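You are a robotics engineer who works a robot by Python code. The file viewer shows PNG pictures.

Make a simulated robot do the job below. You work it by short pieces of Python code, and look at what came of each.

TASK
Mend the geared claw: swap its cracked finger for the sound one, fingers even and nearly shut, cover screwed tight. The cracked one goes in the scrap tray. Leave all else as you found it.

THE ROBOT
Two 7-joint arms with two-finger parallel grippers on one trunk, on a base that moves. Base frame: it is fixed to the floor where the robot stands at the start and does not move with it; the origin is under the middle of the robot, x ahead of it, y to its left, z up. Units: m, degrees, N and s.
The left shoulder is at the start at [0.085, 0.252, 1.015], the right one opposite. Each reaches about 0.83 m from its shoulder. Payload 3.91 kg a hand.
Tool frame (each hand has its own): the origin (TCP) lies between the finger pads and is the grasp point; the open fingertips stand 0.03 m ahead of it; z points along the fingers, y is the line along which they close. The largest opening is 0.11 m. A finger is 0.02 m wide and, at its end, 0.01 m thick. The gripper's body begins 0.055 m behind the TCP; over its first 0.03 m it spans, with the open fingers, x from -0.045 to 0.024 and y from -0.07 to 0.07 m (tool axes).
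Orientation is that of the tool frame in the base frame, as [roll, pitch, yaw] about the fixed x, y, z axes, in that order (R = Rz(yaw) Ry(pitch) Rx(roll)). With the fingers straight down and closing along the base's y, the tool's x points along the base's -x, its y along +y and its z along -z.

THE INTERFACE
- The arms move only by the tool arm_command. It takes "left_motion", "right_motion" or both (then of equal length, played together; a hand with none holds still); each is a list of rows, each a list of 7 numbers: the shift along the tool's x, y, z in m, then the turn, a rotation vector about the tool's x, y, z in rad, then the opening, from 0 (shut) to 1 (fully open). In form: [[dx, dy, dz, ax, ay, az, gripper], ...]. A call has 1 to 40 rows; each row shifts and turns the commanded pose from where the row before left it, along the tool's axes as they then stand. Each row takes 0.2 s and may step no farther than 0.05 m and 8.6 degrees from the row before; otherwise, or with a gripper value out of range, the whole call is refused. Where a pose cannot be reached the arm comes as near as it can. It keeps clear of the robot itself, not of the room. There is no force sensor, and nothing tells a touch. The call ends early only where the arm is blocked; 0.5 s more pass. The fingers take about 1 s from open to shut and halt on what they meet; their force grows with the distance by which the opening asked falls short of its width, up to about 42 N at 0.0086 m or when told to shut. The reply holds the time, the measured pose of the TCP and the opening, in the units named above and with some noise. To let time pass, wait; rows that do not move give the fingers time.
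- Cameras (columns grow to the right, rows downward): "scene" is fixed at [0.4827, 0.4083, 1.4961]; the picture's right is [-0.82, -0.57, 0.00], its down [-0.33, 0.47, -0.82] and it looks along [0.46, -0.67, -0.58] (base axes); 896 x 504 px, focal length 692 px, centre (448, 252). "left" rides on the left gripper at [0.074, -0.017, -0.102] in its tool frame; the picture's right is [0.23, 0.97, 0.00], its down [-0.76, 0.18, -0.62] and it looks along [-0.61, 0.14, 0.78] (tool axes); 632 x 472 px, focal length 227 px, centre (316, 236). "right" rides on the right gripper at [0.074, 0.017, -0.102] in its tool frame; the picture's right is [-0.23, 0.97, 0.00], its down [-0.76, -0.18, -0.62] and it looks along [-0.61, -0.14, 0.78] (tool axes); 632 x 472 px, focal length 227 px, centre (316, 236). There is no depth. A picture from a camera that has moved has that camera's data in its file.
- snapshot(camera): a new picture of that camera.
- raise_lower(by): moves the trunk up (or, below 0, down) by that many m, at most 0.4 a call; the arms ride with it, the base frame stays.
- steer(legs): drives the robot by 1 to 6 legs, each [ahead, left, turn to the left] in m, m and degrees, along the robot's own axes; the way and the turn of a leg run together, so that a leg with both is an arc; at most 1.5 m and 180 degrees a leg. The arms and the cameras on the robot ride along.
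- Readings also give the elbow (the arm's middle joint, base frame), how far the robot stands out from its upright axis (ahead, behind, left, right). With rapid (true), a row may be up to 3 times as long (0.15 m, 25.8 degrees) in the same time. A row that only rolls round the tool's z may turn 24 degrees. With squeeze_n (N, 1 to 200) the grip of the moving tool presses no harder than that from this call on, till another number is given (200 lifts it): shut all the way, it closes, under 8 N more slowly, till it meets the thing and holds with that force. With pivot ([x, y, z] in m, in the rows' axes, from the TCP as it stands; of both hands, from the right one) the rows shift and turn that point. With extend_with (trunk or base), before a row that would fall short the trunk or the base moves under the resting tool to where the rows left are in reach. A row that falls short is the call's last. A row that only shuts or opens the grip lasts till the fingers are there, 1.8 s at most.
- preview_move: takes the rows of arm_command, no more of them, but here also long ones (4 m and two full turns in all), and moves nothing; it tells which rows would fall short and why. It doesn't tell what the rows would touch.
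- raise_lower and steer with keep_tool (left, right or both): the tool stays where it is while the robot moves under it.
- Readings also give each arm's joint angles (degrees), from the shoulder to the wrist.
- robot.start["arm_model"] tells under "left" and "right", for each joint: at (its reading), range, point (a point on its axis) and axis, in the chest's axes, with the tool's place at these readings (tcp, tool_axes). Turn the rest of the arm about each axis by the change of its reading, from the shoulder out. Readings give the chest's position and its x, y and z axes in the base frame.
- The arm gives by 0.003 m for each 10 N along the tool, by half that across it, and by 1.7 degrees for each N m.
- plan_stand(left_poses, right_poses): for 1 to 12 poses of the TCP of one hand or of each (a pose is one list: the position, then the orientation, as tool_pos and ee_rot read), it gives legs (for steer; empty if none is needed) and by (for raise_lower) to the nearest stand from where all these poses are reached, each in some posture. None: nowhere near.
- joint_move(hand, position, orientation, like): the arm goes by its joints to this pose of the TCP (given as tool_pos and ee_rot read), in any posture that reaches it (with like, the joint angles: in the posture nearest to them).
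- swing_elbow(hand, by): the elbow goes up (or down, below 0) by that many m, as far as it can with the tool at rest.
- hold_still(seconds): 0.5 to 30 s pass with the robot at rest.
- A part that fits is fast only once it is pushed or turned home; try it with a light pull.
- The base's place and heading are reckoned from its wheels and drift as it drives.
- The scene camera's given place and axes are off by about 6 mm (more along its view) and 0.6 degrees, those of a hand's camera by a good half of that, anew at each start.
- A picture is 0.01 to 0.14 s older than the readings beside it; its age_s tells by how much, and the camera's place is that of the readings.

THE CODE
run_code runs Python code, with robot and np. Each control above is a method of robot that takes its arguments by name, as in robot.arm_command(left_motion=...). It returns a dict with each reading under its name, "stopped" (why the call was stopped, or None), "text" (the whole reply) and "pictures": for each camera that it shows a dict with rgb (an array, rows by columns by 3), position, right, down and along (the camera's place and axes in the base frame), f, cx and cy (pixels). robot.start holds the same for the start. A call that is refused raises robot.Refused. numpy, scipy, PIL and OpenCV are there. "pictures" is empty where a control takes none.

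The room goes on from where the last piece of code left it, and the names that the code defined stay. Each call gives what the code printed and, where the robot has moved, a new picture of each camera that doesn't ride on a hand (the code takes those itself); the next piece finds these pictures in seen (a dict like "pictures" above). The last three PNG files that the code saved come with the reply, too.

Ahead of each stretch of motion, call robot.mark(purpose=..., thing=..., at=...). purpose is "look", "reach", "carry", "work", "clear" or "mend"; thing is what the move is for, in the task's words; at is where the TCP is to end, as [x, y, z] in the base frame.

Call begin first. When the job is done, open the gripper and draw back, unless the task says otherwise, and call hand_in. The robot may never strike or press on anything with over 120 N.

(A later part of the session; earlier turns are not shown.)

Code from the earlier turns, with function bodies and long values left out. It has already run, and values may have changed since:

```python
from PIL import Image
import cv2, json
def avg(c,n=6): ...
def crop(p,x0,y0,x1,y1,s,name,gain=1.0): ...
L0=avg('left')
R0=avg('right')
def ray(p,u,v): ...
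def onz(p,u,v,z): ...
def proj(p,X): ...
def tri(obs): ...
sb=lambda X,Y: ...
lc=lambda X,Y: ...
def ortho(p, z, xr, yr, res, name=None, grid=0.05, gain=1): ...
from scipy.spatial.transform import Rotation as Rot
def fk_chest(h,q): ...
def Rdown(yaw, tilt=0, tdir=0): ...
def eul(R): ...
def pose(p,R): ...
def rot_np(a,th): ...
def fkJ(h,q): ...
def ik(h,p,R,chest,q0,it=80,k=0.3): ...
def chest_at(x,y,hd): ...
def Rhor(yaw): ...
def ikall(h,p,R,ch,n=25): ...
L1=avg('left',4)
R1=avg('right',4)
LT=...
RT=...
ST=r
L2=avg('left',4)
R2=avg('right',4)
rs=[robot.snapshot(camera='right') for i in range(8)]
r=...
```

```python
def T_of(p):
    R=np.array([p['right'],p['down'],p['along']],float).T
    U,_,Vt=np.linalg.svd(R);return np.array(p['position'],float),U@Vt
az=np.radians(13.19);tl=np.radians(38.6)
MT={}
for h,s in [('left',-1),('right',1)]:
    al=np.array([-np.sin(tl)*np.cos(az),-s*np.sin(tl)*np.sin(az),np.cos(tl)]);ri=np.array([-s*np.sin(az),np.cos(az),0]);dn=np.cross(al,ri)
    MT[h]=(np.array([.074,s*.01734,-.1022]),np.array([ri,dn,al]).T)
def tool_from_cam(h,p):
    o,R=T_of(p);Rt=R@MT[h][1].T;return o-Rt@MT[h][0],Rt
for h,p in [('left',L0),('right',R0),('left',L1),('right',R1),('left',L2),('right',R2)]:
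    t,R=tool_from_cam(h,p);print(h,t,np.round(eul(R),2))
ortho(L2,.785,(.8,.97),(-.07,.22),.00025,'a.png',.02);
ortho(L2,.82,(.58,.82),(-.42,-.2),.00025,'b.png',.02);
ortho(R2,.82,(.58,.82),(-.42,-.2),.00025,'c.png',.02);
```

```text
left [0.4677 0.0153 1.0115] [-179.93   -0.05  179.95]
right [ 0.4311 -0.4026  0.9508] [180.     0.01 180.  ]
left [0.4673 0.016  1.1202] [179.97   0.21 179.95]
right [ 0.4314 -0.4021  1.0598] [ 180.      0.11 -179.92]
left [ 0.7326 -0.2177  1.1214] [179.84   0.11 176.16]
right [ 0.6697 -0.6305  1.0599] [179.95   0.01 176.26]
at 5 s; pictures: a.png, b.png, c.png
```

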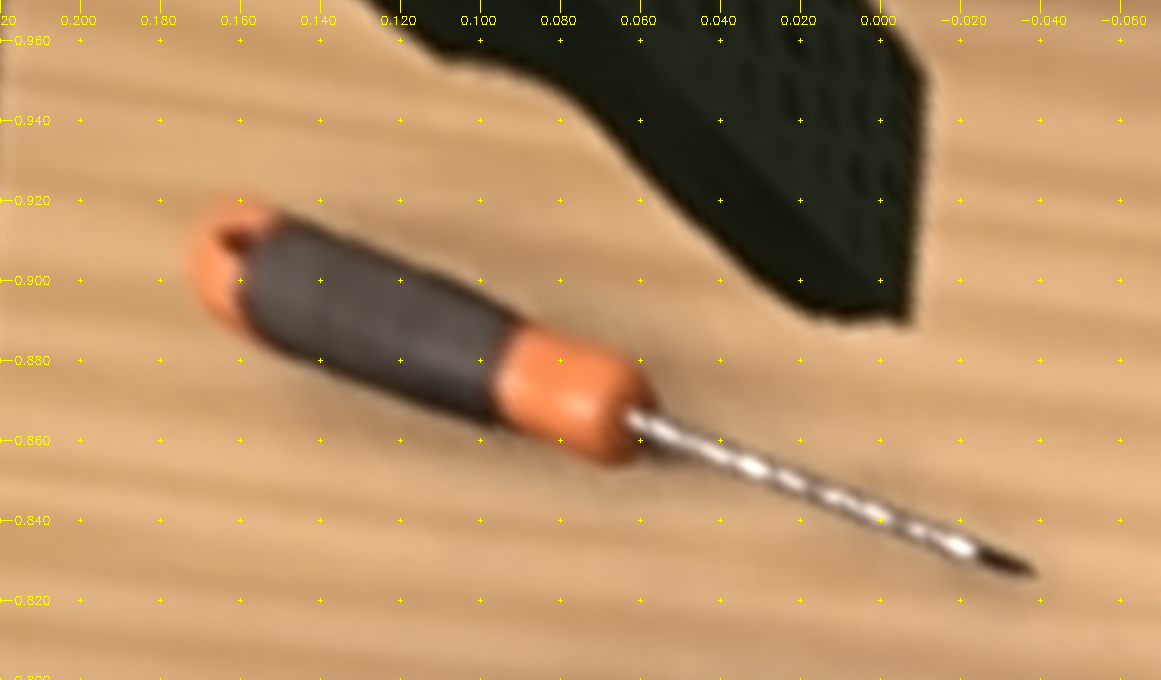

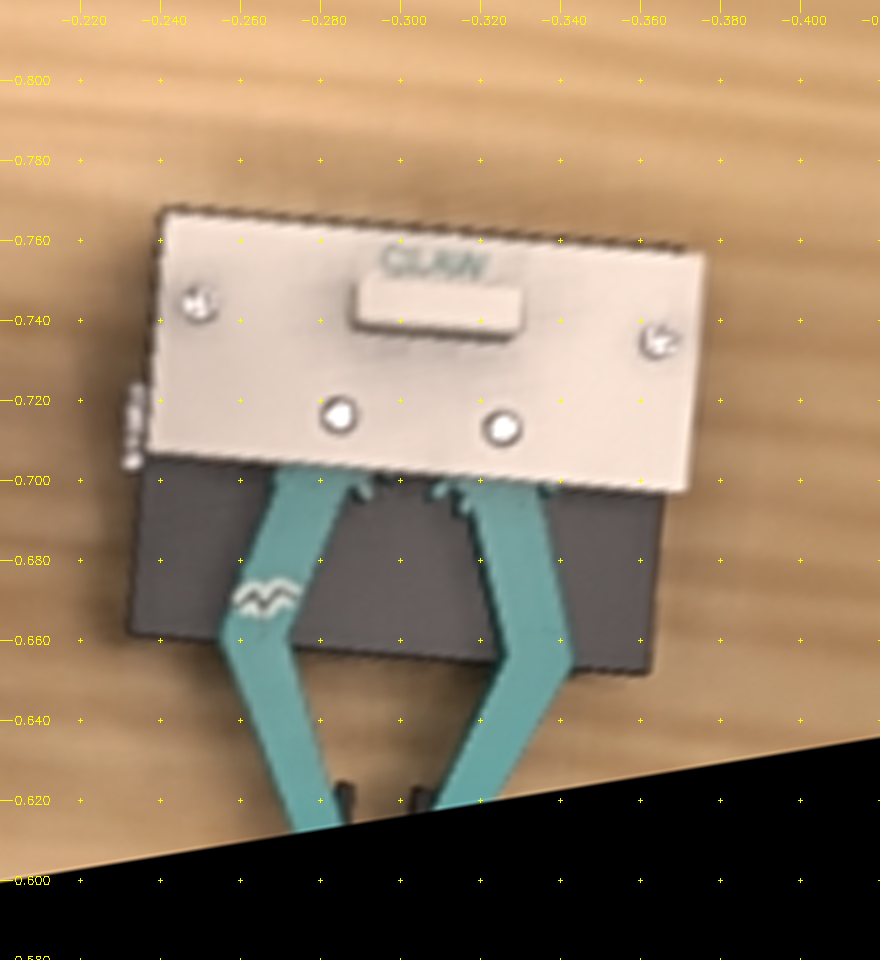

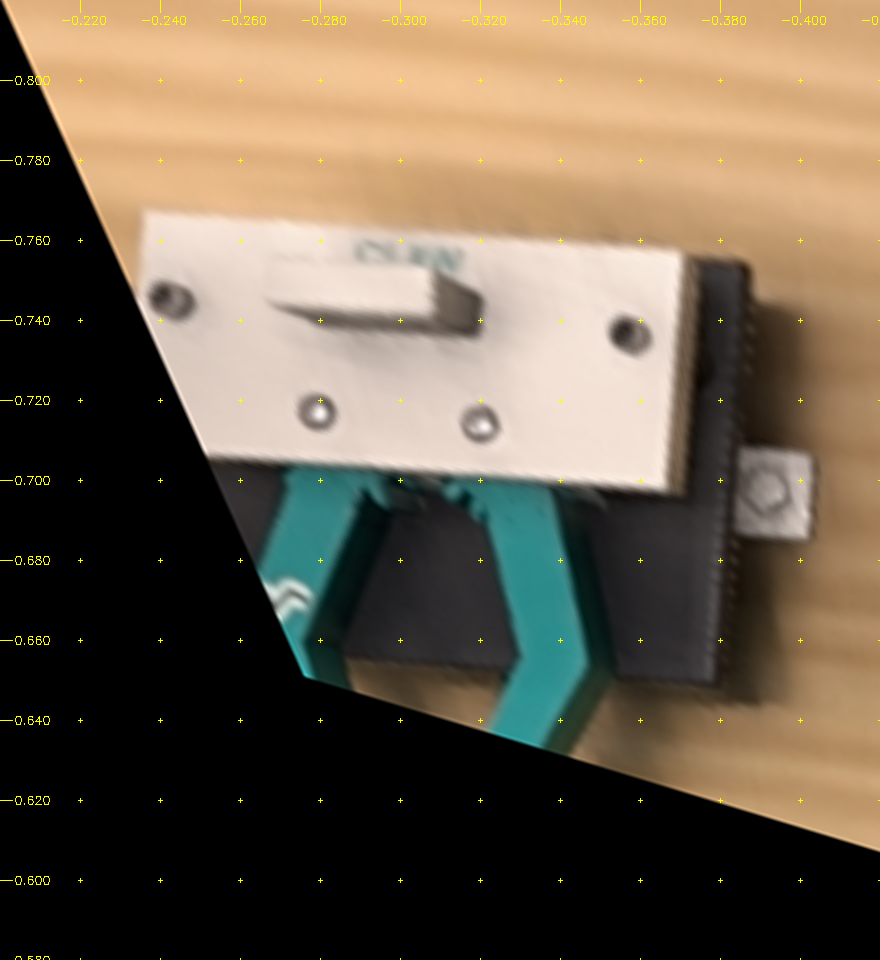

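```python
from scipy.interpolate import CubicSpline, PchipInterpolator
from scipy.spatial.transform import Slerp
def Rof(e): return Rot.from_euler('xyz',e,degrees=True).as_matrix()
CMD={h:[np.array(ST[h+'_tool_pos']),Rof(ST[h+'_ee_rot']),1.0] for h in ['left','right']}
LOG=[]
def dense(p0,R0,g0,wps,rad=0.04):
    # polyline with rounded corners; wps: (p,R,g); returns dense samples
    P=[np.array(p0,float)];Rs=[R0];G=[g0]
    for w in wps:
        P.append(np.array(w[0],float) if w[0] is not None else P[-1]);Rs.append(w[1] if len(w)>1 and w[1] is not None else Rs[-1]);G.append(w[2] if len(w)>2 and w[2] is not None else G[-1])
    return P,Rs,G
def plan(h,wps,v=0.042,w=8.0,n=None,blend=0.35,start=None,ease=2.0):
    p0,R0,g0=start or CMD[h]
    P,Rs,G=dense(p0,R0,g0,wps)
    d=[max(np.linalg.norm(P[i+1]-P[i])/v,np.degrees(Rot.from_matrix(Rs[i].T@Rs[i+1]).magnitude())/w,0.3) for i in range(len(P)-1)]
    s=np.r_[0,np.cumsum(d)];L=s[-1];P=np.array(P)
    sl=Slerp(s,Rot.from_matrix(np.array(Rs)))
    def pos(t):
        p=np.array([np.interp(t,s,P[:,k]) for k in range(3)])
        for i in range(1,len(s)-1):
            b=blend*min(d[i-1],d[i]);x=t-s[i]
            if abs(x)<b: p=p+((P[i+1]-P[i])/d[i]-(P[i]-P[i-1])/d[i-1])*(b-abs(x))**2/(4*b)
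        return p
    N=n or int(np.ceil(L+min(ease,L)))
    e=min(ease,N/2);k=np.arange(N)+.5
    vel=np.minimum(1,np.minimum(k,N-k)/e);t=np.clip(np.cumsum(vel)/vel.sum()*L,0,L)
    return [(pos(x),sl(x).as_matrix(),float(np.interp(x,s,G))) for x in t]
def to_rows(h,poses,start=None):
    p,R,g=start or CMD[h];rows=[]
    for p1,R1,g1 in poses:
        rows.append([*map(float,R.T@(p1-p)),*map(float,Rot.from_matrix(R.T@R1).as_rotvec()),float(np.clip(g1,0,1))]);p,R=p1,R1
    return rows
def report(r,hs):
    global ST
    ST=r
    for h in hs:
        p=np.array(r[h+'_tool_pos']);R=Rof(r[h+'_ee_rot'])
        print('t',r['time'],h,p,r[h+'_ee_rot'],'w',r[h+'_gripper_width'],'err mm',((p-CMD[h][0])*1000).round(1),'deg',np.degrees(Rot.from_matrix(R@CMD[h][1].T).as_rotvec()).round(2),'q',np.round(r[h+'_joint angles']),'stopped',r['stopped'])
    if r['stopped']: print(r['text'])
def run(left=None,right=None,quiet=False,**kw):
    d={h:x for h,x in [('left',left),('right',right)] if x is not None}
    N=max(len(x) for x in d.values())
    for h in d: d[h]=list(d[h])+[d[h][-1]]*(N-len(d[h]))
    for i in range(0,N,40):
        a={h+'_motion':to_rows(h,x[i:i+40]) for h,x in d.items()}
        r=robot.arm_command(**a,**kw)
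        for h,x in d.items(): CMD[h]=list(x[i:i+40][-1])
        LOG.append((r,{h:list(CMD[h]) for h in CMD}))
        if r['stopped']: break
    report(r,[] if quiet and not r['stopped'] else d.keys());return r
def prev(left=None,right=None):
    d={h:x for h,x in [('left',left),('right',right)] if x is not None}
    N=max(len(x) for x in d.values())
    for h in d: d[h]=list(d[h])+[d[h][-1]]*(N-len(d[h]))
    r=robot.preview_move(**{h+'_motion':to_rows(h,x[:40]) for h,x in d.items()});print(N,'rows:',r['text']);return r
sd_dir=np.array([np.cos(np.radians(68.7)),np.sin(np.radians(68.7)),0])
gp=np.array([.867,.062,0])+.02*sd_dir
pl=plan('left',[([gp[0],gp[1],.90],Rdown(68.7),0.6)])
prev(left=pl)
robot.mark(purpose='reach',thing='screwdriver',at=[gp[0],gp[1],0.805])
r=run(left=pl);print(r['pictures'].keys())
L3=avg('left',4);print(tool_from_cam('left',L3)[0]);crop(L3,0,0,632,400,2,'a.png')
ortho(L3,.785,(.8,.97),(-.07,.22),.00025,'b.png',.02);
```

```text
12 rows: every row is in reach
t 7.7 left [0.8731 0.081  0.8999] [-179.9, 0.0, -111.2] w 0.0662 err mm [-1.2  0.4 -0.1] deg [-0.04 -0.09  0.1 ] q [118.  46. -94.  81. -90.  85. -73.] stopped None
dict_keys([])
[0.8734 0.0814 0.8989]
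at 8 s; pictures: scene, a.png, b.png
```

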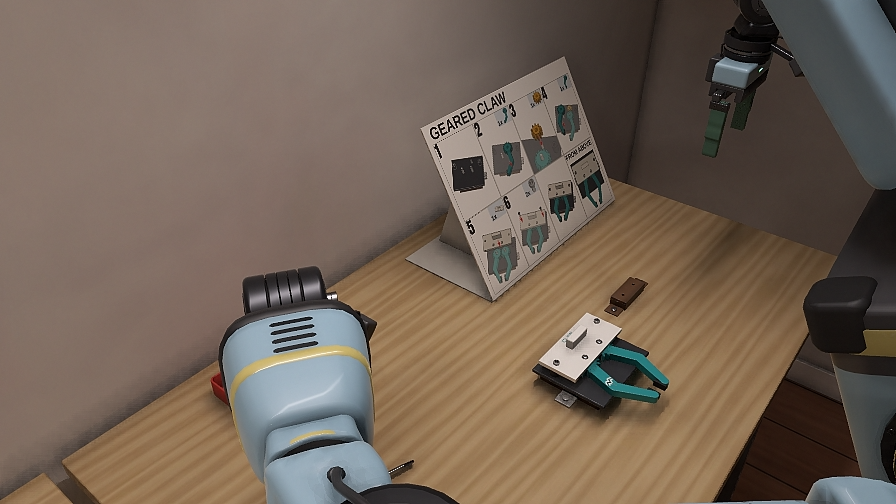

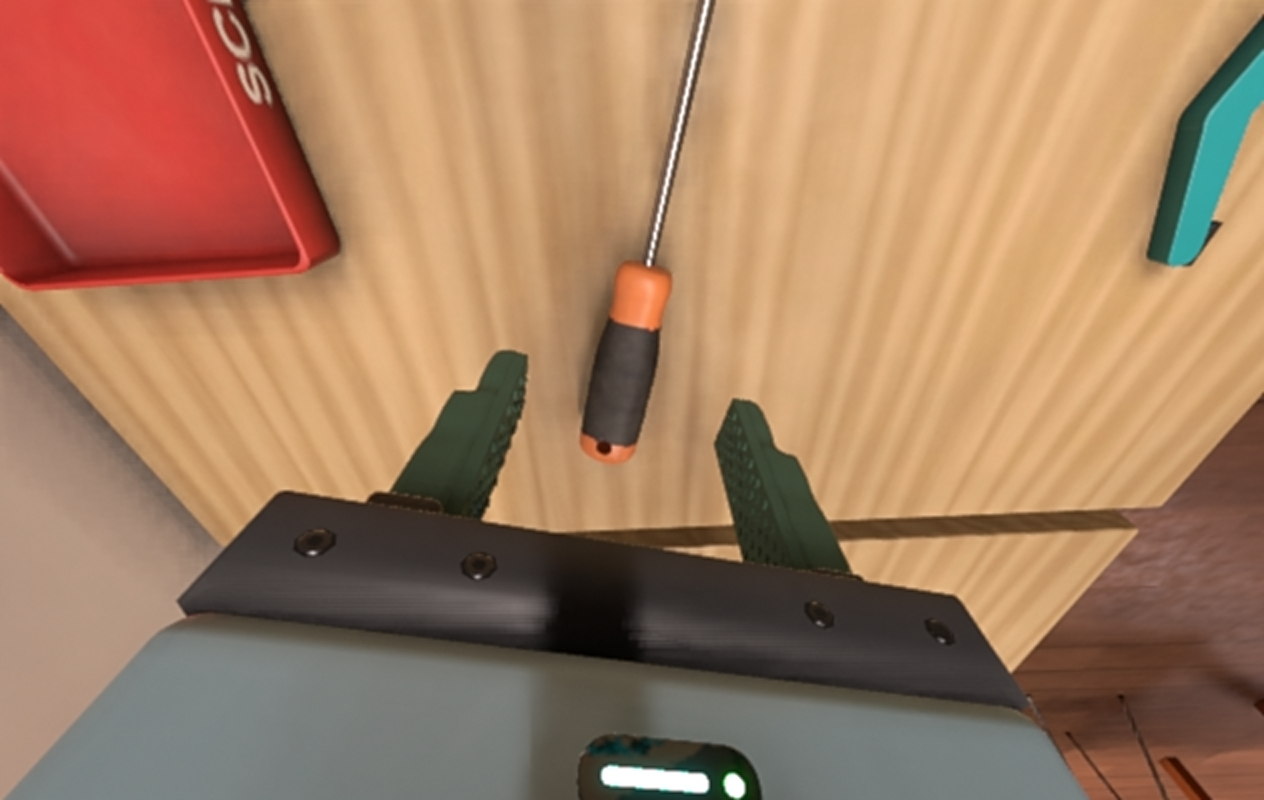

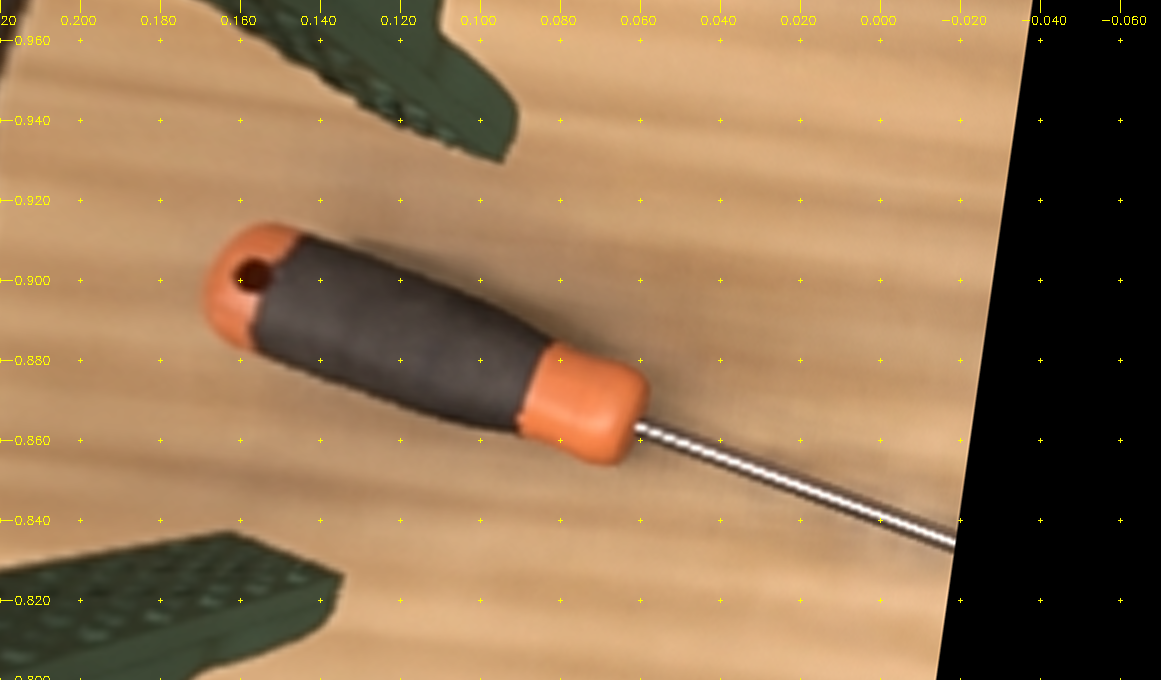

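```python
def chest_now():
    return np.array(ST['chest position']),np.array(ST['chest axes']).T
def sim(h,poses,q0=None,k=0.3):
    q=np.array(q0 if q0 is not None else ST[h+'_joint angles'],float);ch=chest_now();worst=99;emax=0
    for p,R,g in poses:
        q,e,mg,el=ik(h,p,R,ch,q,it=14,k=k);worst=min(worst,mg);emax=max(emax,e)
    return q,worst,emax,el
g0=[np.array([.8695,.078,.809]),Rdown(70),0]
for P in [(.72,-.15,.93),(.76,-.15,.93)]:
  for azm in [-40,-60,-75]:
    for a in [20,35,50]:
        RL=Rdown(azm,90-a,azm)
        pl=plan('left',[([.86,.07,.87],Rdown(60)),(P,RL)],start=g0)
        q,w_,e,el=sim('left',pl)
        hd=-RL[:,0];pr=np.array(P)+hd*0.05
        RR=Rdown(0,a,azm+180)
        qr,er,mr,elr=ik('right',pr,RR,chest_now(),[131,3,-81,73,99,-103,68])
        print(P,azm,a,len(pl),q.round(0),round(w_),round(e,3),el.round(2),'| R',qr.round(0),round(mr),round(er,3),round(float(RR[:,2]@hd),3))
```

```text
(0.72, -0.15, 0.93) -40 20 19 [  50.   39.  -45.  140. -164.   57. -144.] 0 0.056 [0.48 0.23 0.88] | R [114.   4. -78.  78. 102. -93.  72.] 22 0.0 -1.0
(0.72, -0.15, 0.93) -40 35 18 [  96.   49.  -85.  139. -156.   63. -116.] 5 0.0 [0.59 0.26 1.03] | R [108.   5. -72.  71. 109. -95.  64.] 20 0.0 -1.0
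(0.72, -0.15, 0.93) -40 50 17 [ 109.   44.  -89.  135. -133.   68. -119.] 9 0.0 [0.62 0.24 1.08] | R [101.   4. -65.  62. 114. -99.  58.] 16 0.0 -1.0
(0.72, -0.15, 0.93) -60 20 20 [  79.   57.  -72.  133. -151.   27. -143.] 10 0.0 [0.53 0.3  1.  ] | R [113.   8. -77.  87.  98. -88.  75.] 27 0.0 -1.0
(0.72, -0.15, 0.93) -60 35 20 [  97.   55.  -84.  133. -134.   41. -146.] 11 0.0 [0.57 0.28 1.05] | R [104.  13. -70.  86. 103. -85.  67.] 30 0.0 -1.0
(0.72, -0.15, 0.93) -60 50 19 [ 107.   49.  -87.  130. -118.   55. -149.] 14 0.0 [0.6  0.26 1.08] | R [ 95.  14. -62.  83. 108. -83.  60.] 32 0.0 -1.0
(0.72, -0.15, 0.93) -75 20 22 [ 118.   57. -114.  125. -124.    0. -161.] 4 0.0 [0.57 0.29 1.11] | R [112.  11. -77.  93.  94. -85.  77.] 30 0.0 -1.0
(0.72, -0.15, 0.93) -75 35 22 [ 116.   55. -103.  126. -103.   24. -172.] 0 0.026 [0.58 0.29 1.1 ] | R [103.  17. -69.  96.  96. -78.  71.] 37 0.0 -1.0
(0.72, -0.15, 0.93) -75 50 21 [ 109.   50.  -87.  125. -101.   50. -172.] 0 0.017 [0.6  0.26 1.08] | R [ 92.  21. -61.  96. 100. -73.  62.] 42 0.0 -1.0
(0.76, -0.15, 0.93) -40 20 19 [  61.   43.  -53.  133. -164.   51. -137.] 0 0.036 [0.52 0.24 0.91] | R [114.   0. -76.  66. 100. -96.  64.] 19 0.0 -1.0
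(0.76, -0.15, 0.93) -40 35 18 [  98.   48.  -84.  132. -152.   57. -120.] 12 0.0 [0.59 0.26 1.04] | R [ 109.   -0.  -70.   57.  106. -100.   56.] 15 0.0 -1.0
(0.76, -0.15, 0.93) -40 50 17 [ 110.   44.  -89.  127. -130.   64. -125.] 17 0.0 [0.62 0.23 1.08] | R [ 104.   -4.  -62.   44.  110. -105.   49.] 10 0.0 -1.0
(0.76, -0.15, 0.93) -60 20 20 [  87.   55.  -78.  125. -145.   22. -145.] 16 0.0 [0.55 0.29 1.01] | R [113.   5. -75.  76.  97. -90.  67.] 25 0.0 -1.0
(0.76, -0.15, 0.93) -60 35 20 [ 102.   53.  -87.  125. -127.   36. -151.] 18 0.0 [0.58 0.28 1.06] | R [105.   9. -68.  74. 103. -88.  60.] 27 0.0 -1.0
(0.76, -0.15, 0.93) -60 50 19 [ 109.   47.  -87.  122. -113.   52. -156.] 16 0.0 [0.61 0.25 1.08] | R [ 97.  10. -60.  70. 108. -88.  53.] 27 0.0 -1.0
(0.76, -0.15, 0.93) -75 20 22 [ 127.   50. -124.  117. -129.   -8. -151.] 0 0.0 [0.6  0.27 1.14] | R [112.   8. -75.  83.  94. -86.  70.] 29 0.0 -1.0
(0.76, -0.15, 0.93) -75 35 22 [ 110.   53.  -95.  118.  -91.   28. -172.] 0 0.097 [0.59 0.28 1.08] | R [103.  14. -68.  85.  97. -80.  64.] 35 0.0 -1.0
(0.76, -0.15, 0.93) -75 50 21 [ 112.   47.  -90.  116.  -94.   47. -172.] 0 0.057 [0.61 0.25 1.09] | R [ 93.  17. -59.  86. 101. -76.  56.] 39 0.0 -1.0
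at 8 s; pictures: none, as the robot has not moved
```

```python
CMD['left'][0]=CMD['left'][0]+np.array([-.001,.0006,-.0006])
robot.mark(purpose='reach',thing='screwdriver',at=[.8695,.078,.808])
pl=plan('left',[([.8695,.078,.808],Rdown(70),0.5)],v=0.03)
pl+= [(pl[-1][0],pl[-1][1],0.0)]
r=run(left=pl)
L4=avg('left',3);print(tool_from_cam('left',L4)[0]);crop(L4,0,0,632,400,2,'a.png')
```

```text
t 9.9 left [0.8698 0.0765 0.81  ] [-180.0, 0.0, -109.9] w 0.0268 err mm [ 0.3 -1.5  2. ] deg [-0.  -0.   0.1] q [109.  44. -96.  78. -94.  76. -72.] stopped None
[0.8703 0.0759 0.809 ]
at 10 s; pictures: scene, a.png
```

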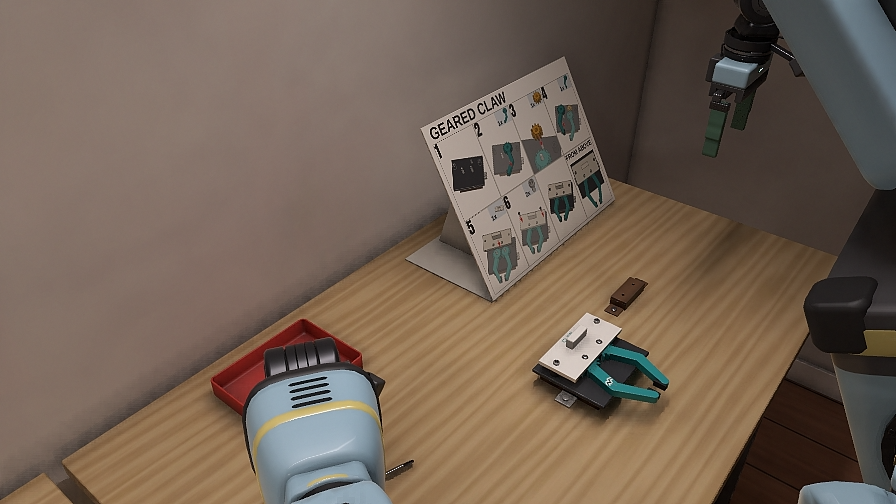

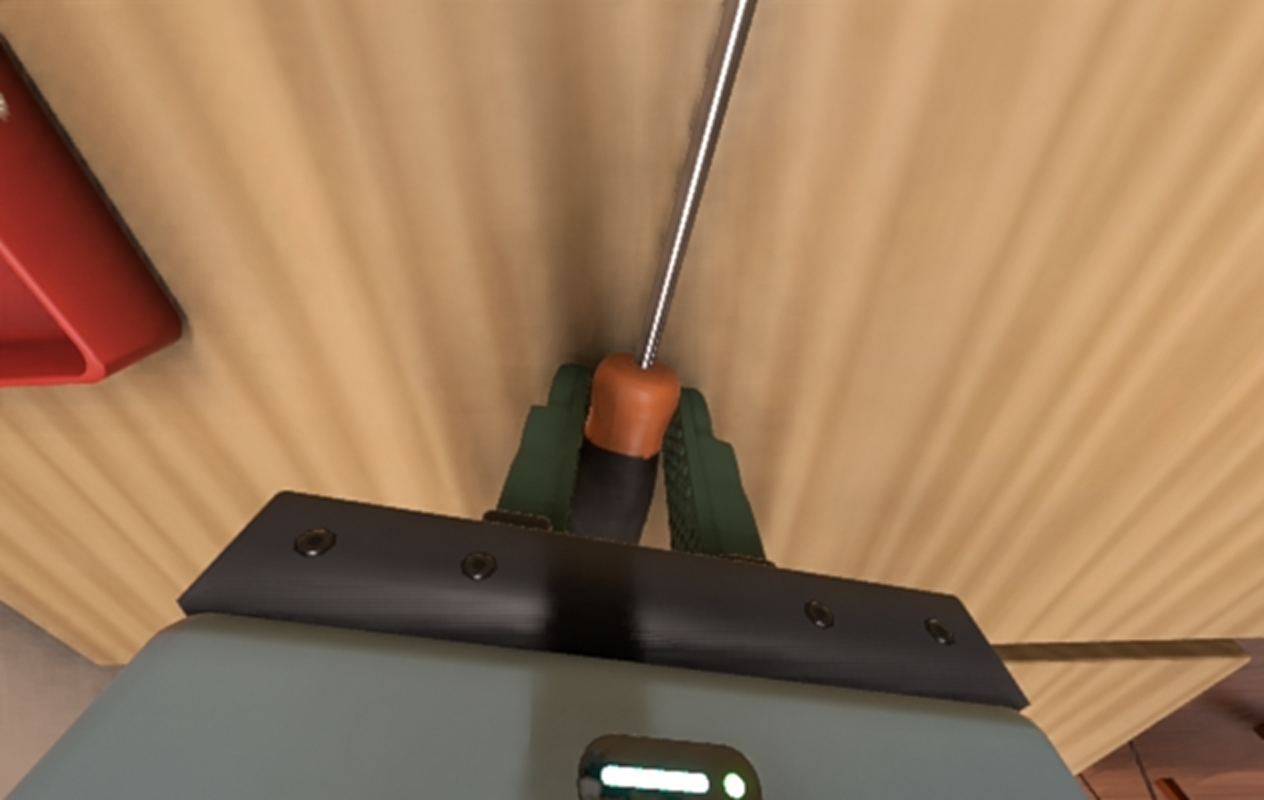

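```python
print(tri([(L3,650/2,265/2),(L4,646/2,366/2)]),tri([(L3,650/2,265/2),(L4,646/2,366/2),(L2,385+548/12,165+430/12)]))
SD_PICK=[np.array(tool_from_cam('left',L4)[0]),Rdown(70)]
HP=np.array([.76,-.15,.93]);RL=Rdown(-55,50,-55)
pl=plan('left',[([.866,.074,.865],Rdown(66)),(HP,RL)])
prev(left=pl)
robot.mark(purpose='carry',thing='screwdriver',at=HP.tolist())
r=run(left=pl)
L5=avg('left',3);print(tool_from_cam('left',L5)[0]);crop(L5,0,0,632,400,2,'a.png')
R3=avg('right',3);crop(R3,0,0,632,400,2,'b.png')
```

```text
(array([0.8635, 0.0605, 0.7855]), [0.0007, 0.0007]) (array([0.8636, 0.0593, 0.7886]), [0.001, 0.0006, 0.0003])
20 rows: every row is in reach
t 14.3 left [ 0.7595 -0.1507  0.9323] [-179.6, 50.0, 125.2] w 0.0268 err mm [-0.5 -0.7  2.3] deg [-0.15  0.21 -0.11] q [ 117.   50. -102.  126. -131.   38. -135.] stopped None
[ 0.7606 -0.1508  0.9322]
at 14 s; pictures: scene, a.png, b.png
```

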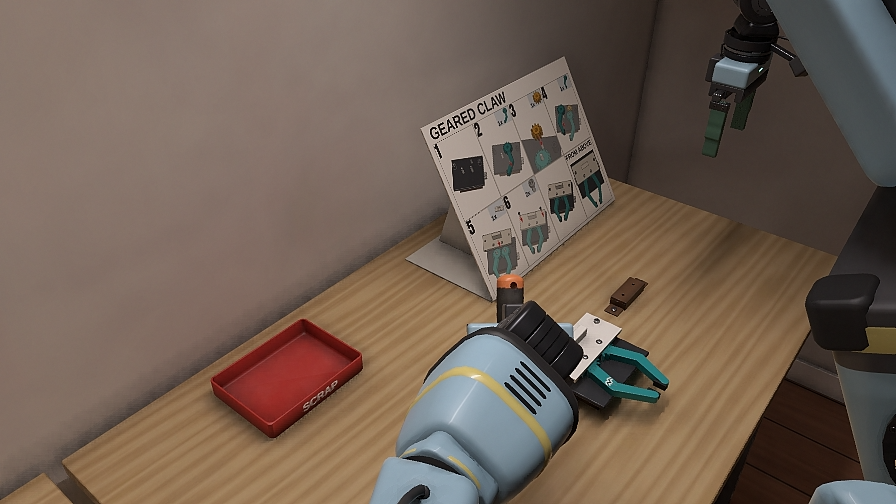

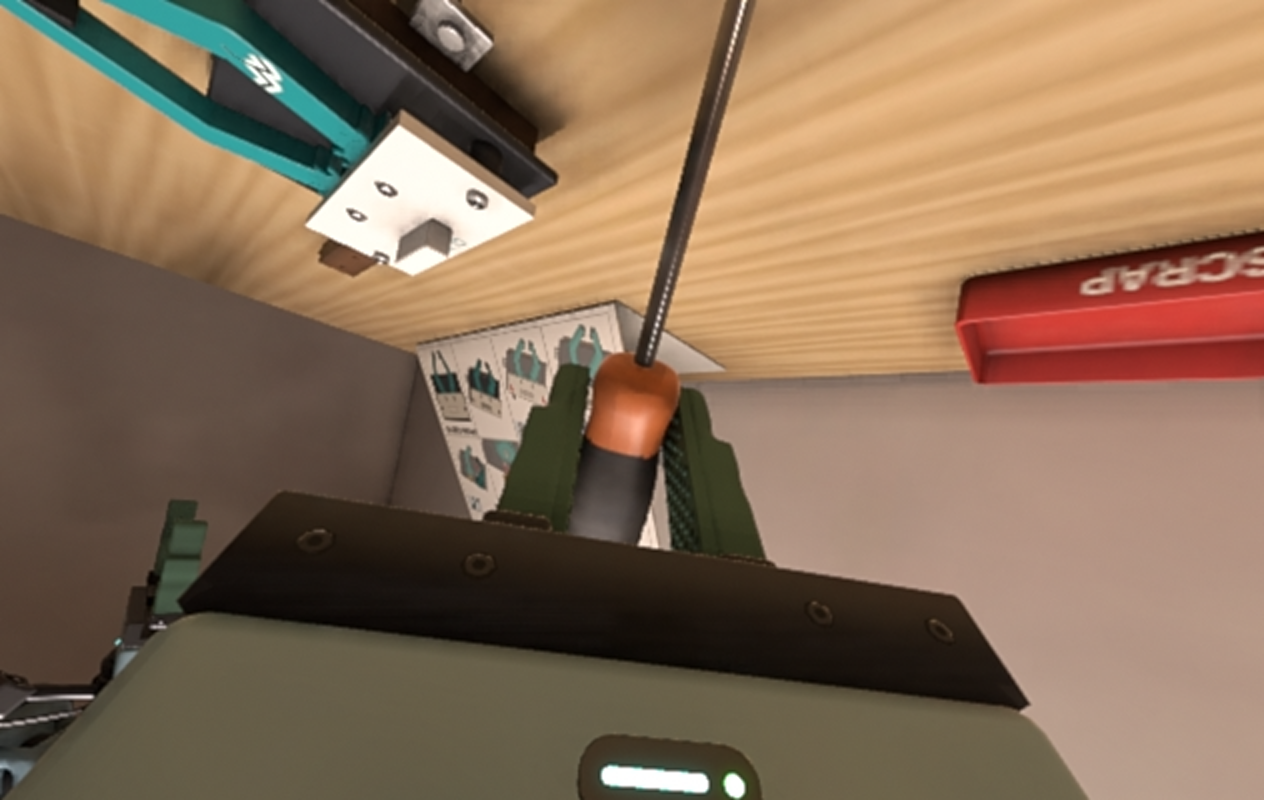

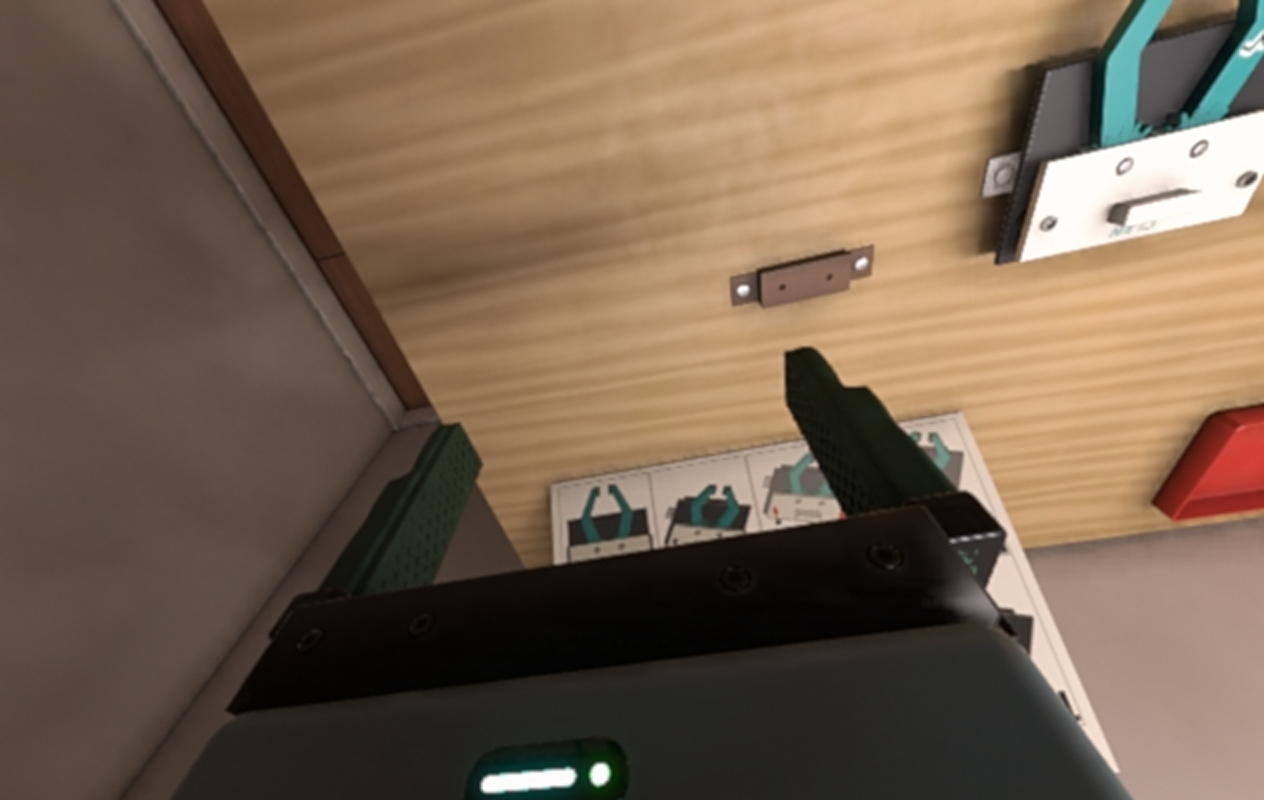

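```python
L5=avg('left',8)
crop(L5,140,40,290,150,8,'a.png');crop(L5,225,86,253,112,30,'b.png')
tL,RLm=tool_from_cam('left',L4)
neckL=RLm.T@(np.array([.8635,.0602,.787])-tL);print('neck in L',neckL)
axL=np.array([np.cos(np.radians(4)),0,np.sin(np.radians(4))])
tL5,RL5=tool_from_cam('left',L5)
neckW=tL5+RL5@neckL;axW=RL5@axL;print(neckW,axW)
def Rfrom(z,y):
    z=z/np.linalg.norm(z);y=y-z*(y@z);y/=np.linalg.norm(y);return np.array([np.cross(y,z),y,z]).T
RR=Rfrom(axW,-RL5[:,2]);print(RR)
for P,R in [(neckW-0.068*axW,RR),(neckW-0.17*axW,RR),(np.array([.78,-.36,1.05]),Rdown(20,20,125))]:
    q,e,mg,el=ik('right',P,R,chest_now(),[110,10,-70,74,103,-88,60]);print(P,q.round(0),e,mg,el)
    q0=np.array(ST['right_joint angles']);ch=chest_now()
    for t in np.linspace(0,1,9):
        p,Rr,pts,J=fkJ('right',q0+(q-q0)*t);print('    ',(ch[1]@p+ch[0]).round(3),(ch[1]@Rr)[:,2].round(2),(ch[1]@pts[3]+ch[0]).round(2))
```

```text
neck in L [0.0171 0.001  0.022 ]
[ 0.7646 -0.1551  0.9049] [-0.3382  0.482  -0.8083]
[[-0.8211 -0.4599 -0.3382]
 [-0.5708  0.6647  0.482 ]
 [ 0.0031  0.5888 -0.8083]]
[ 0.7876 -0.1879  0.9599] [104.   8. -67.  67. 104. -92.  21.] 4.1131746132953e-16 23.369680129246703 [ 0.6394 -0.4954  1.054 ]
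     [ 0.669 -0.631  1.06 ] [ 0. -0. -1.] [ 0.38 -0.74  1.28]
     [ 0.658 -0.696  1.04 ] [ 0.09  0.18 -0.98] [ 0.34 -0.78  1.22]
     [ 0.657 -0.72   0.992] [ 0.15  0.37 -0.92] [ 0.32 -0.79  1.14]
     [ 0.679 -0.697  0.936] [ 0.16  0.55 -0.82] [ 0.34 -0.78  1.06]
     [ 0.72  -0.629  0.895] [ 0.11  0.7  -0.71] [ 0.39 -0.76  1.  ]
     [ 0.766 -0.528  0.881] [-0.01  0.78 -0.63] [ 0.46 -0.71  0.97]
     [ 0.797 -0.41   0.896] [-0.17  0.77 -0.61] [ 0.54 -0.65  0.97]
     [ 0.804 -0.291  0.927] [-0.3   0.67 -0.68] [ 0.6  -0.58  1.  ]
     [ 0.788 -0.188  0.96 ] [-0.34  0.48 -0.81] [ 0.64 -0.5   1.05]
[ 0.8221 -0.2371  1.0423] [ 113.    8.  -64.   57.  108. -101.   16.] 3.4055667139555294e-16 13.524519249201518 [ 0.6454 -0.5001  1.1074]
     [ 0.669 -0.631  1.06 ] [ 0. -0. -1.] [ 0.38 -0.74  1.28]
     [ 0.659 -0.701  1.052] [ 0.1   0.18 -0.98] [ 0.33 -0.78  1.22]
     [ 0.658 -0.731  1.014] [ 0.17  0.38 -0.91] [ 0.32 -0.79  1.14]
     [ 0.683 -0.716  0.966] [ 0.19  0.57 -0.8 ] [ 0.34 -0.79  1.07]
     [ 0.729 -0.656  0.932] [ 0.14  0.72 -0.68] [ 0.4  -0.76  1.01]
     [ 0.781 -0.563  0.927] [ 0.01  0.8  -0.6 ] [ 0.48 -0.72  0.98]
     [ 0.82  -0.451  0.952] [-0.16  0.79 -0.59] [ 0.55 -0.65  1.  ]
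     [ 0.834 -0.338  0.996] [-0.3   0.68 -0.67] [ 0.61 -0.58  1.04]
     [ 0.822 -0.237  1.042] [-0.34  0.48 -0.81] [ 0.65 -0.5   1.11]
[ 0.78 -0.36  1.05] [ 119.   30.  -73.   84.  109. -102.   35.] 3.0656540986292024e-16 13.464360255012664 [ 0.6066 -0.6188  1.1358]
     [ 0.669 -0.631  1.06 ] [ 0. -0. -1.] [ 0.38 -0.74  1.28]
     [ 0.65  -0.687  1.054] [ 0.07  0.13 -0.99] [ 0.33 -0.77  1.24]
     [ 0.642 -0.709  1.026] [ 0.11  0.29 -0.95] [ 0.32 -0.79  1.17]
     [ 0.655 -0.696  0.993] [ 0.12  0.45 -0.89] [ 0.33 -0.79  1.11]
     [ 0.686 -0.651  0.969] [ 0.07  0.57 -0.82] [ 0.37 -0.78  1.06]
     [ 0.724 -0.584  0.966] [-0.02  0.63 -0.77] [ 0.43 -0.76  1.04]
     [ 0.756 -0.506  0.984] [-0.12  0.61 -0.78] [ 0.5  -0.72  1.04]
     [ 0.774 -0.428  1.014] [-0.2   0.49 -0.85] [ 0.56 -0.67  1.08]
     [ 0.78 -0.36  1.05] [-0.2   0.28 -0.94] [ 0.61 -0.62  1.14]
at 14 s; pictures: a.png, b.png
```

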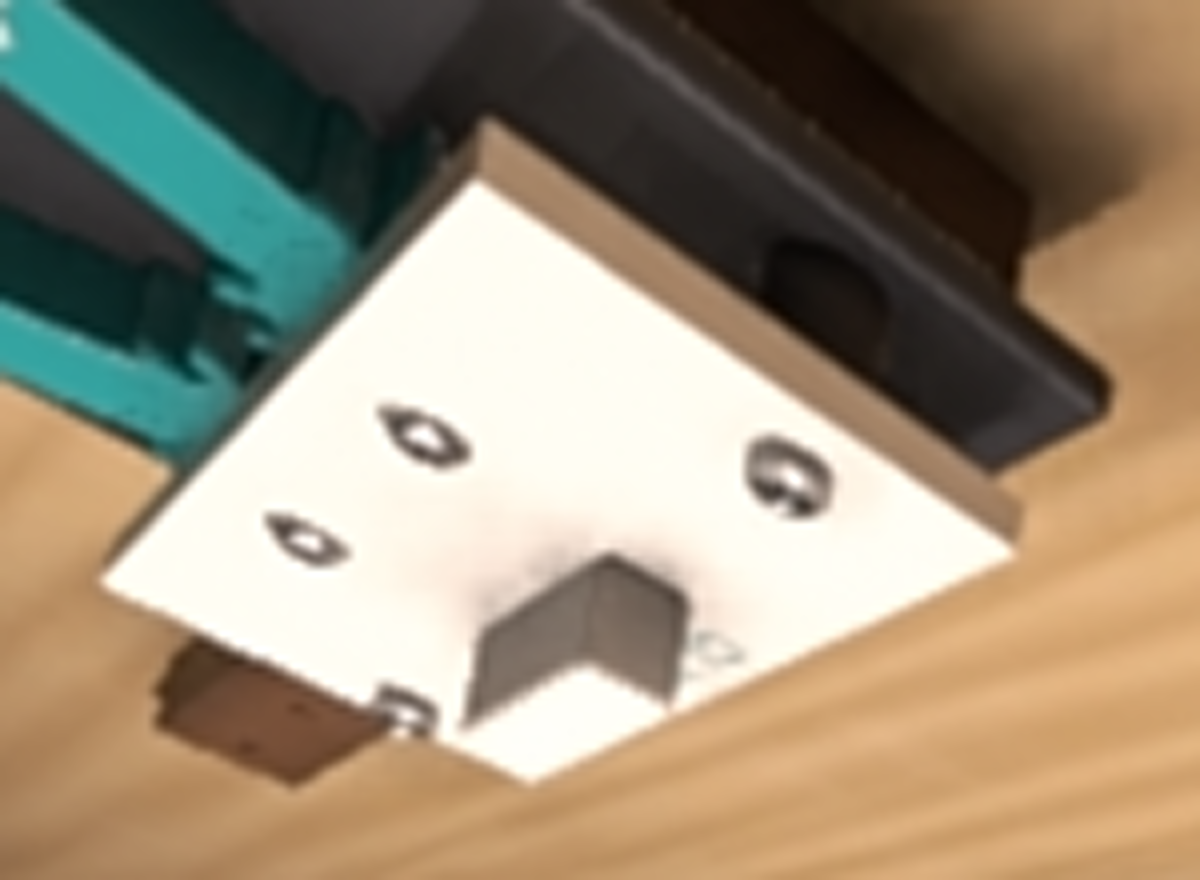

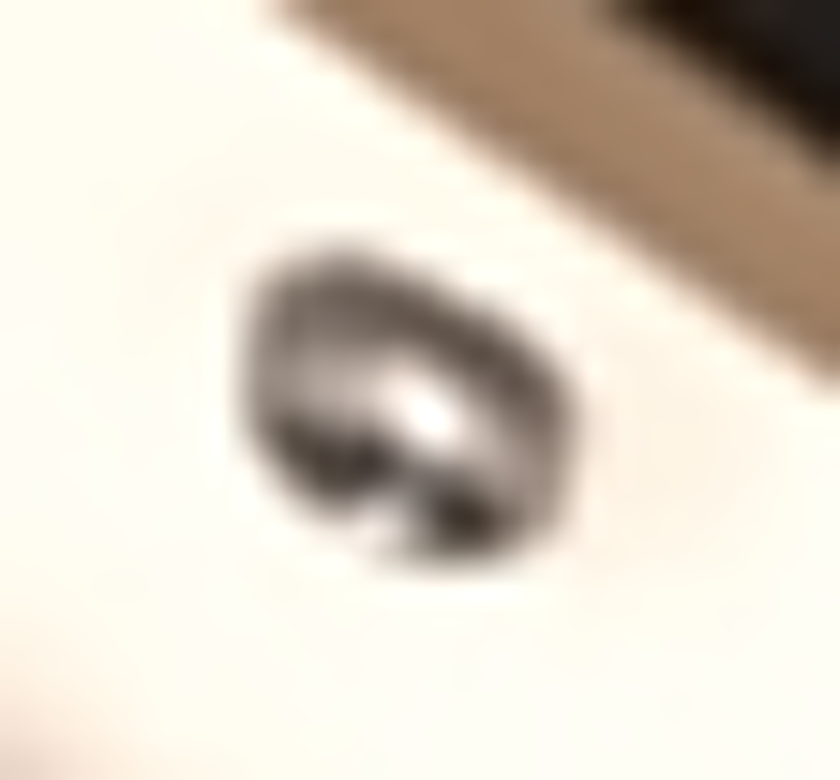

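```python
P=neckW-0.185*axW
robot.mark(purpose='reach',thing='screwdriver',at=(neckW-0.068*axW).tolist())
r=robot.joint_move(hand='right',position=P.tolist(),orientation=eul(RR),like=[115,8,-64,55,108,-103,15])
CMD['right']=[P,RR,1.0];report(r,['right','left']);LOG.append((r,{h:list(CMD[h]) for h in CMD}))
R4=avg('right',6);L6=avg('left',3)
print(tool_from_cam('right',R4)[0],tool_from_cam('left',L6)[0])
crop(R4,0,0,632,400,2,'a.png');crop(L6,0,0,632,400,2,'b.png')
```

```text
t 19.5 right [ 0.8278 -0.2451  1.0542] [143.8, -0.3, -145.0] w 0.11 err mm [ 0.6 -0.8 -0.2] deg [0.03 0.17 0.19] q [ 115.    8.  -64.   55.  110. -103.   15.] stopped None
t 19.5 left [ 0.7595 -0.1506  0.9321] [179.9, 50.3, 125.0] w 0.0268 err mm [-0.5 -0.6  2.1] deg [-0.21 -0.22  0.08] q [ 118.   50. -103.  126. -132.   38. -134.] stopped None
[ 0.8261 -0.2436  1.0535] [ 0.7612 -0.1511  0.9318]
at 20 s; pictures: scene, a.png, b.png
```

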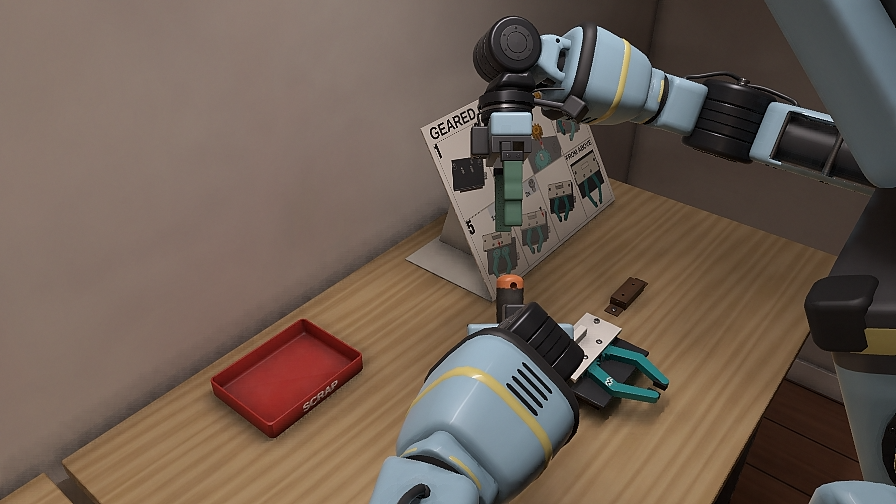

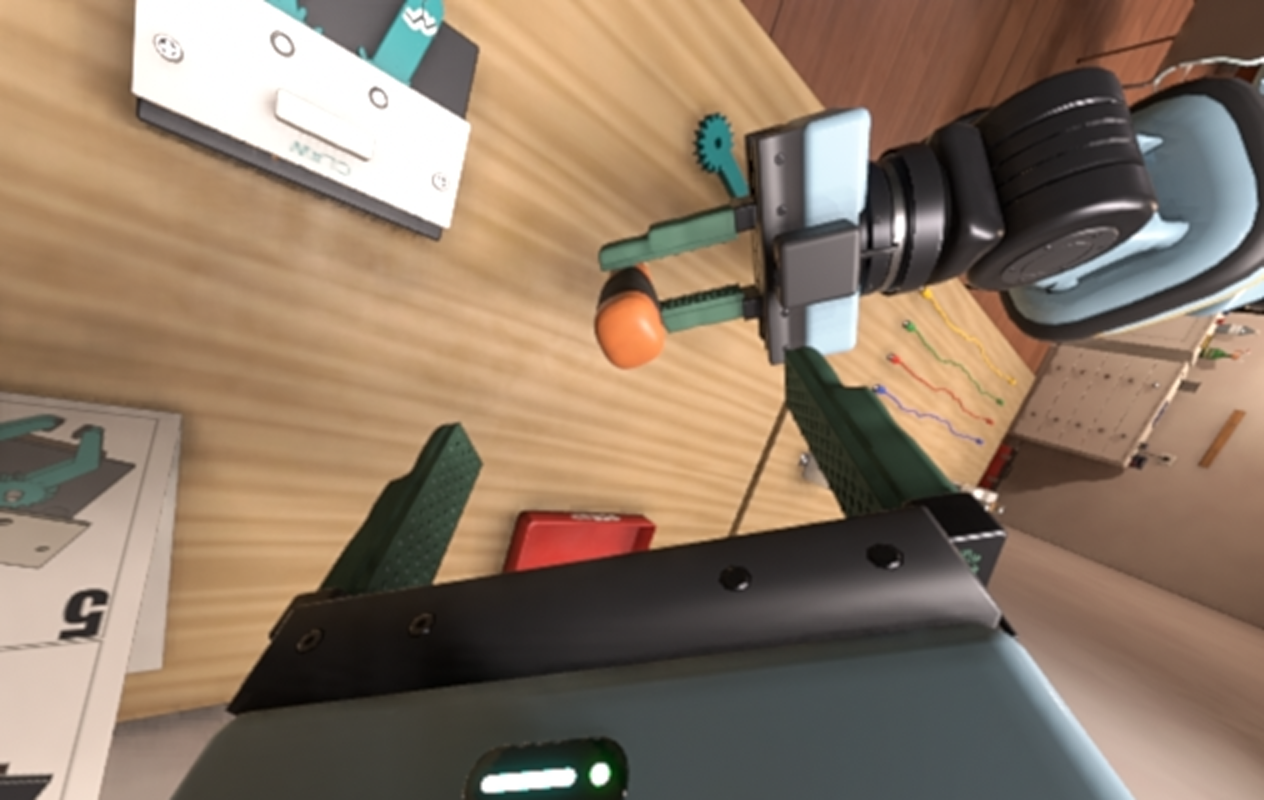

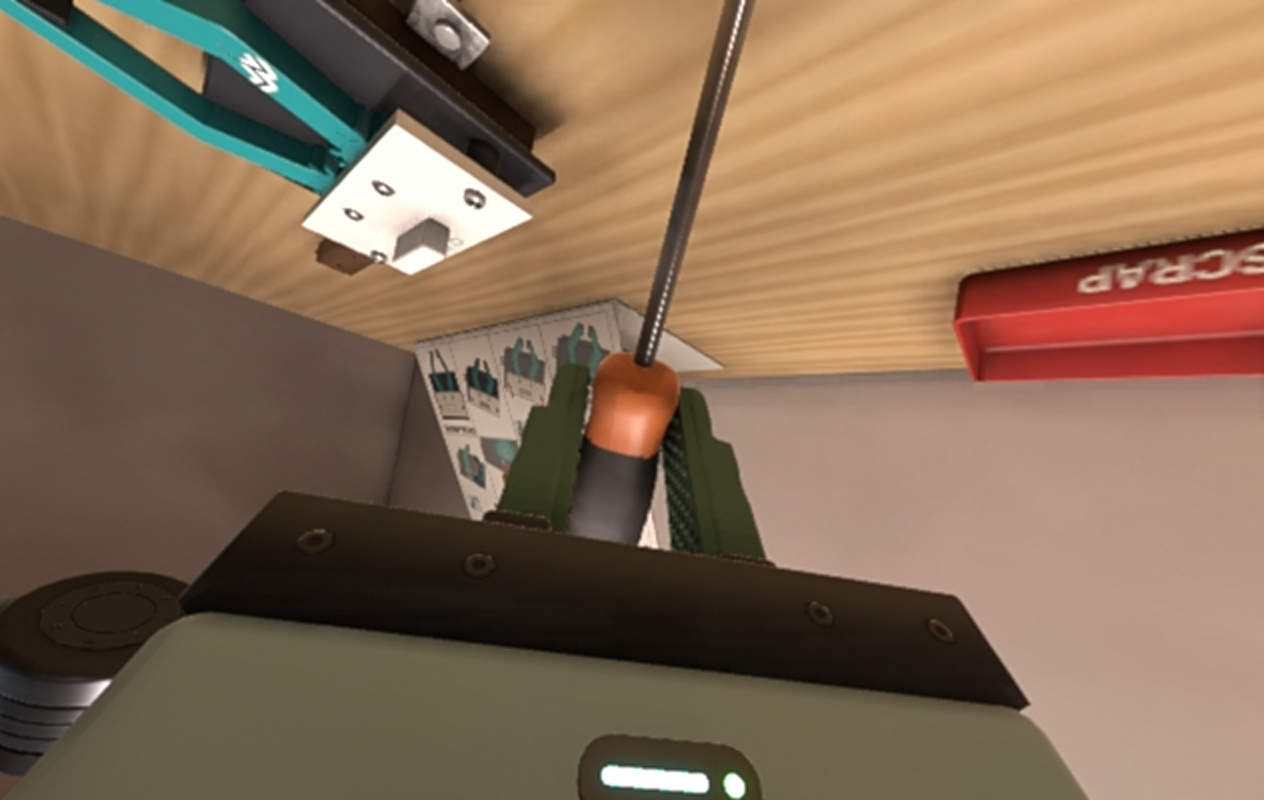

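```python
def overlay(p,x0,y0,x1,y1,s,name,lines=(),pts=(),gain=1.0):
    im=cv2.resize(p['rgb'][y0:y1,x0:x1],None,fx=s,fy=s,interpolation=cv2.INTER_CUBIC)
    if gain!=1: im=np.clip(255*(im/255.)**(1/gain),0,255).astype(np.uint8)
    im=np.ascontiguousarray(im)
    cols=[(255,255,0),(0,255,0),(255,0,255),(0,128,255),(255,0,0)]
    for i,l in enumerate(lines):
        uv=(proj(p,np.array(l))-[x0,y0])*s-.5
        cv2.polylines(im,[np.round(uv*16).astype(np.int32)],False,cols[i%5],1,cv2.LINE_AA,4)
    for X in pts:
        uv=(proj(p,np.array(X))-[x0,y0])*s-.5;cv2.drawMarker(im,tuple(map(int,np.round(uv))),(255,0,0),cv2.MARKER_CROSS,9,1)
    if name: Image.fromarray(im).save(name)
    return im
def circ(c,ax,r,n=40):
    ax=np.array(ax,float);ax/=np.linalg.norm(ax);a=np.cross(ax,[1,0,0.01]);a/=np.linalg.norm(a);b=np.cross(ax,a)
    t=np.linspace(0,2*np.pi,n);return np.array(c)+r*(np.outer(np.cos(t),a)+np.outer(np.sin(t),b))
tL6,RL6=tool_from_cam('left',L6);nW=tL6+RL6@neckL;aW=RL6@axL
tR4,RR4=tool_from_cam('right',R4)
overlay(R4,280,100,400,200,9,'a.png',lines=[[nW+.1*aW,nW-.108*aW],circ(nW-.098*aW,aW,.0145),[tR4+RR4@[0,0,.03],tR4+RR4@[0,0,.25]]],pts=[nW-.108*aW,nW,tL6+RL6@[0,.0134,.03],tL6+RL6@[0,-.0134,.03]])
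S1=avg('scene',3)
overlay(S1,460,140,560,340,6,'b.png',lines=[[nW+.1*aW,nW-.108*aW],circ(nW-.098*aW,aW,.0145),[tR4+RR4@[0,0,-.06],tR4+RR4@[0,0,.25]]],pts=[tR4+RR4@[0,.055,.03],tR4+RR4@[0,-.055,.03]])
crop(R4,60,0,250,130,6,'c.png',0.6)
```

```text
at 20 s; pictures: a.png, b.png, c.png
```

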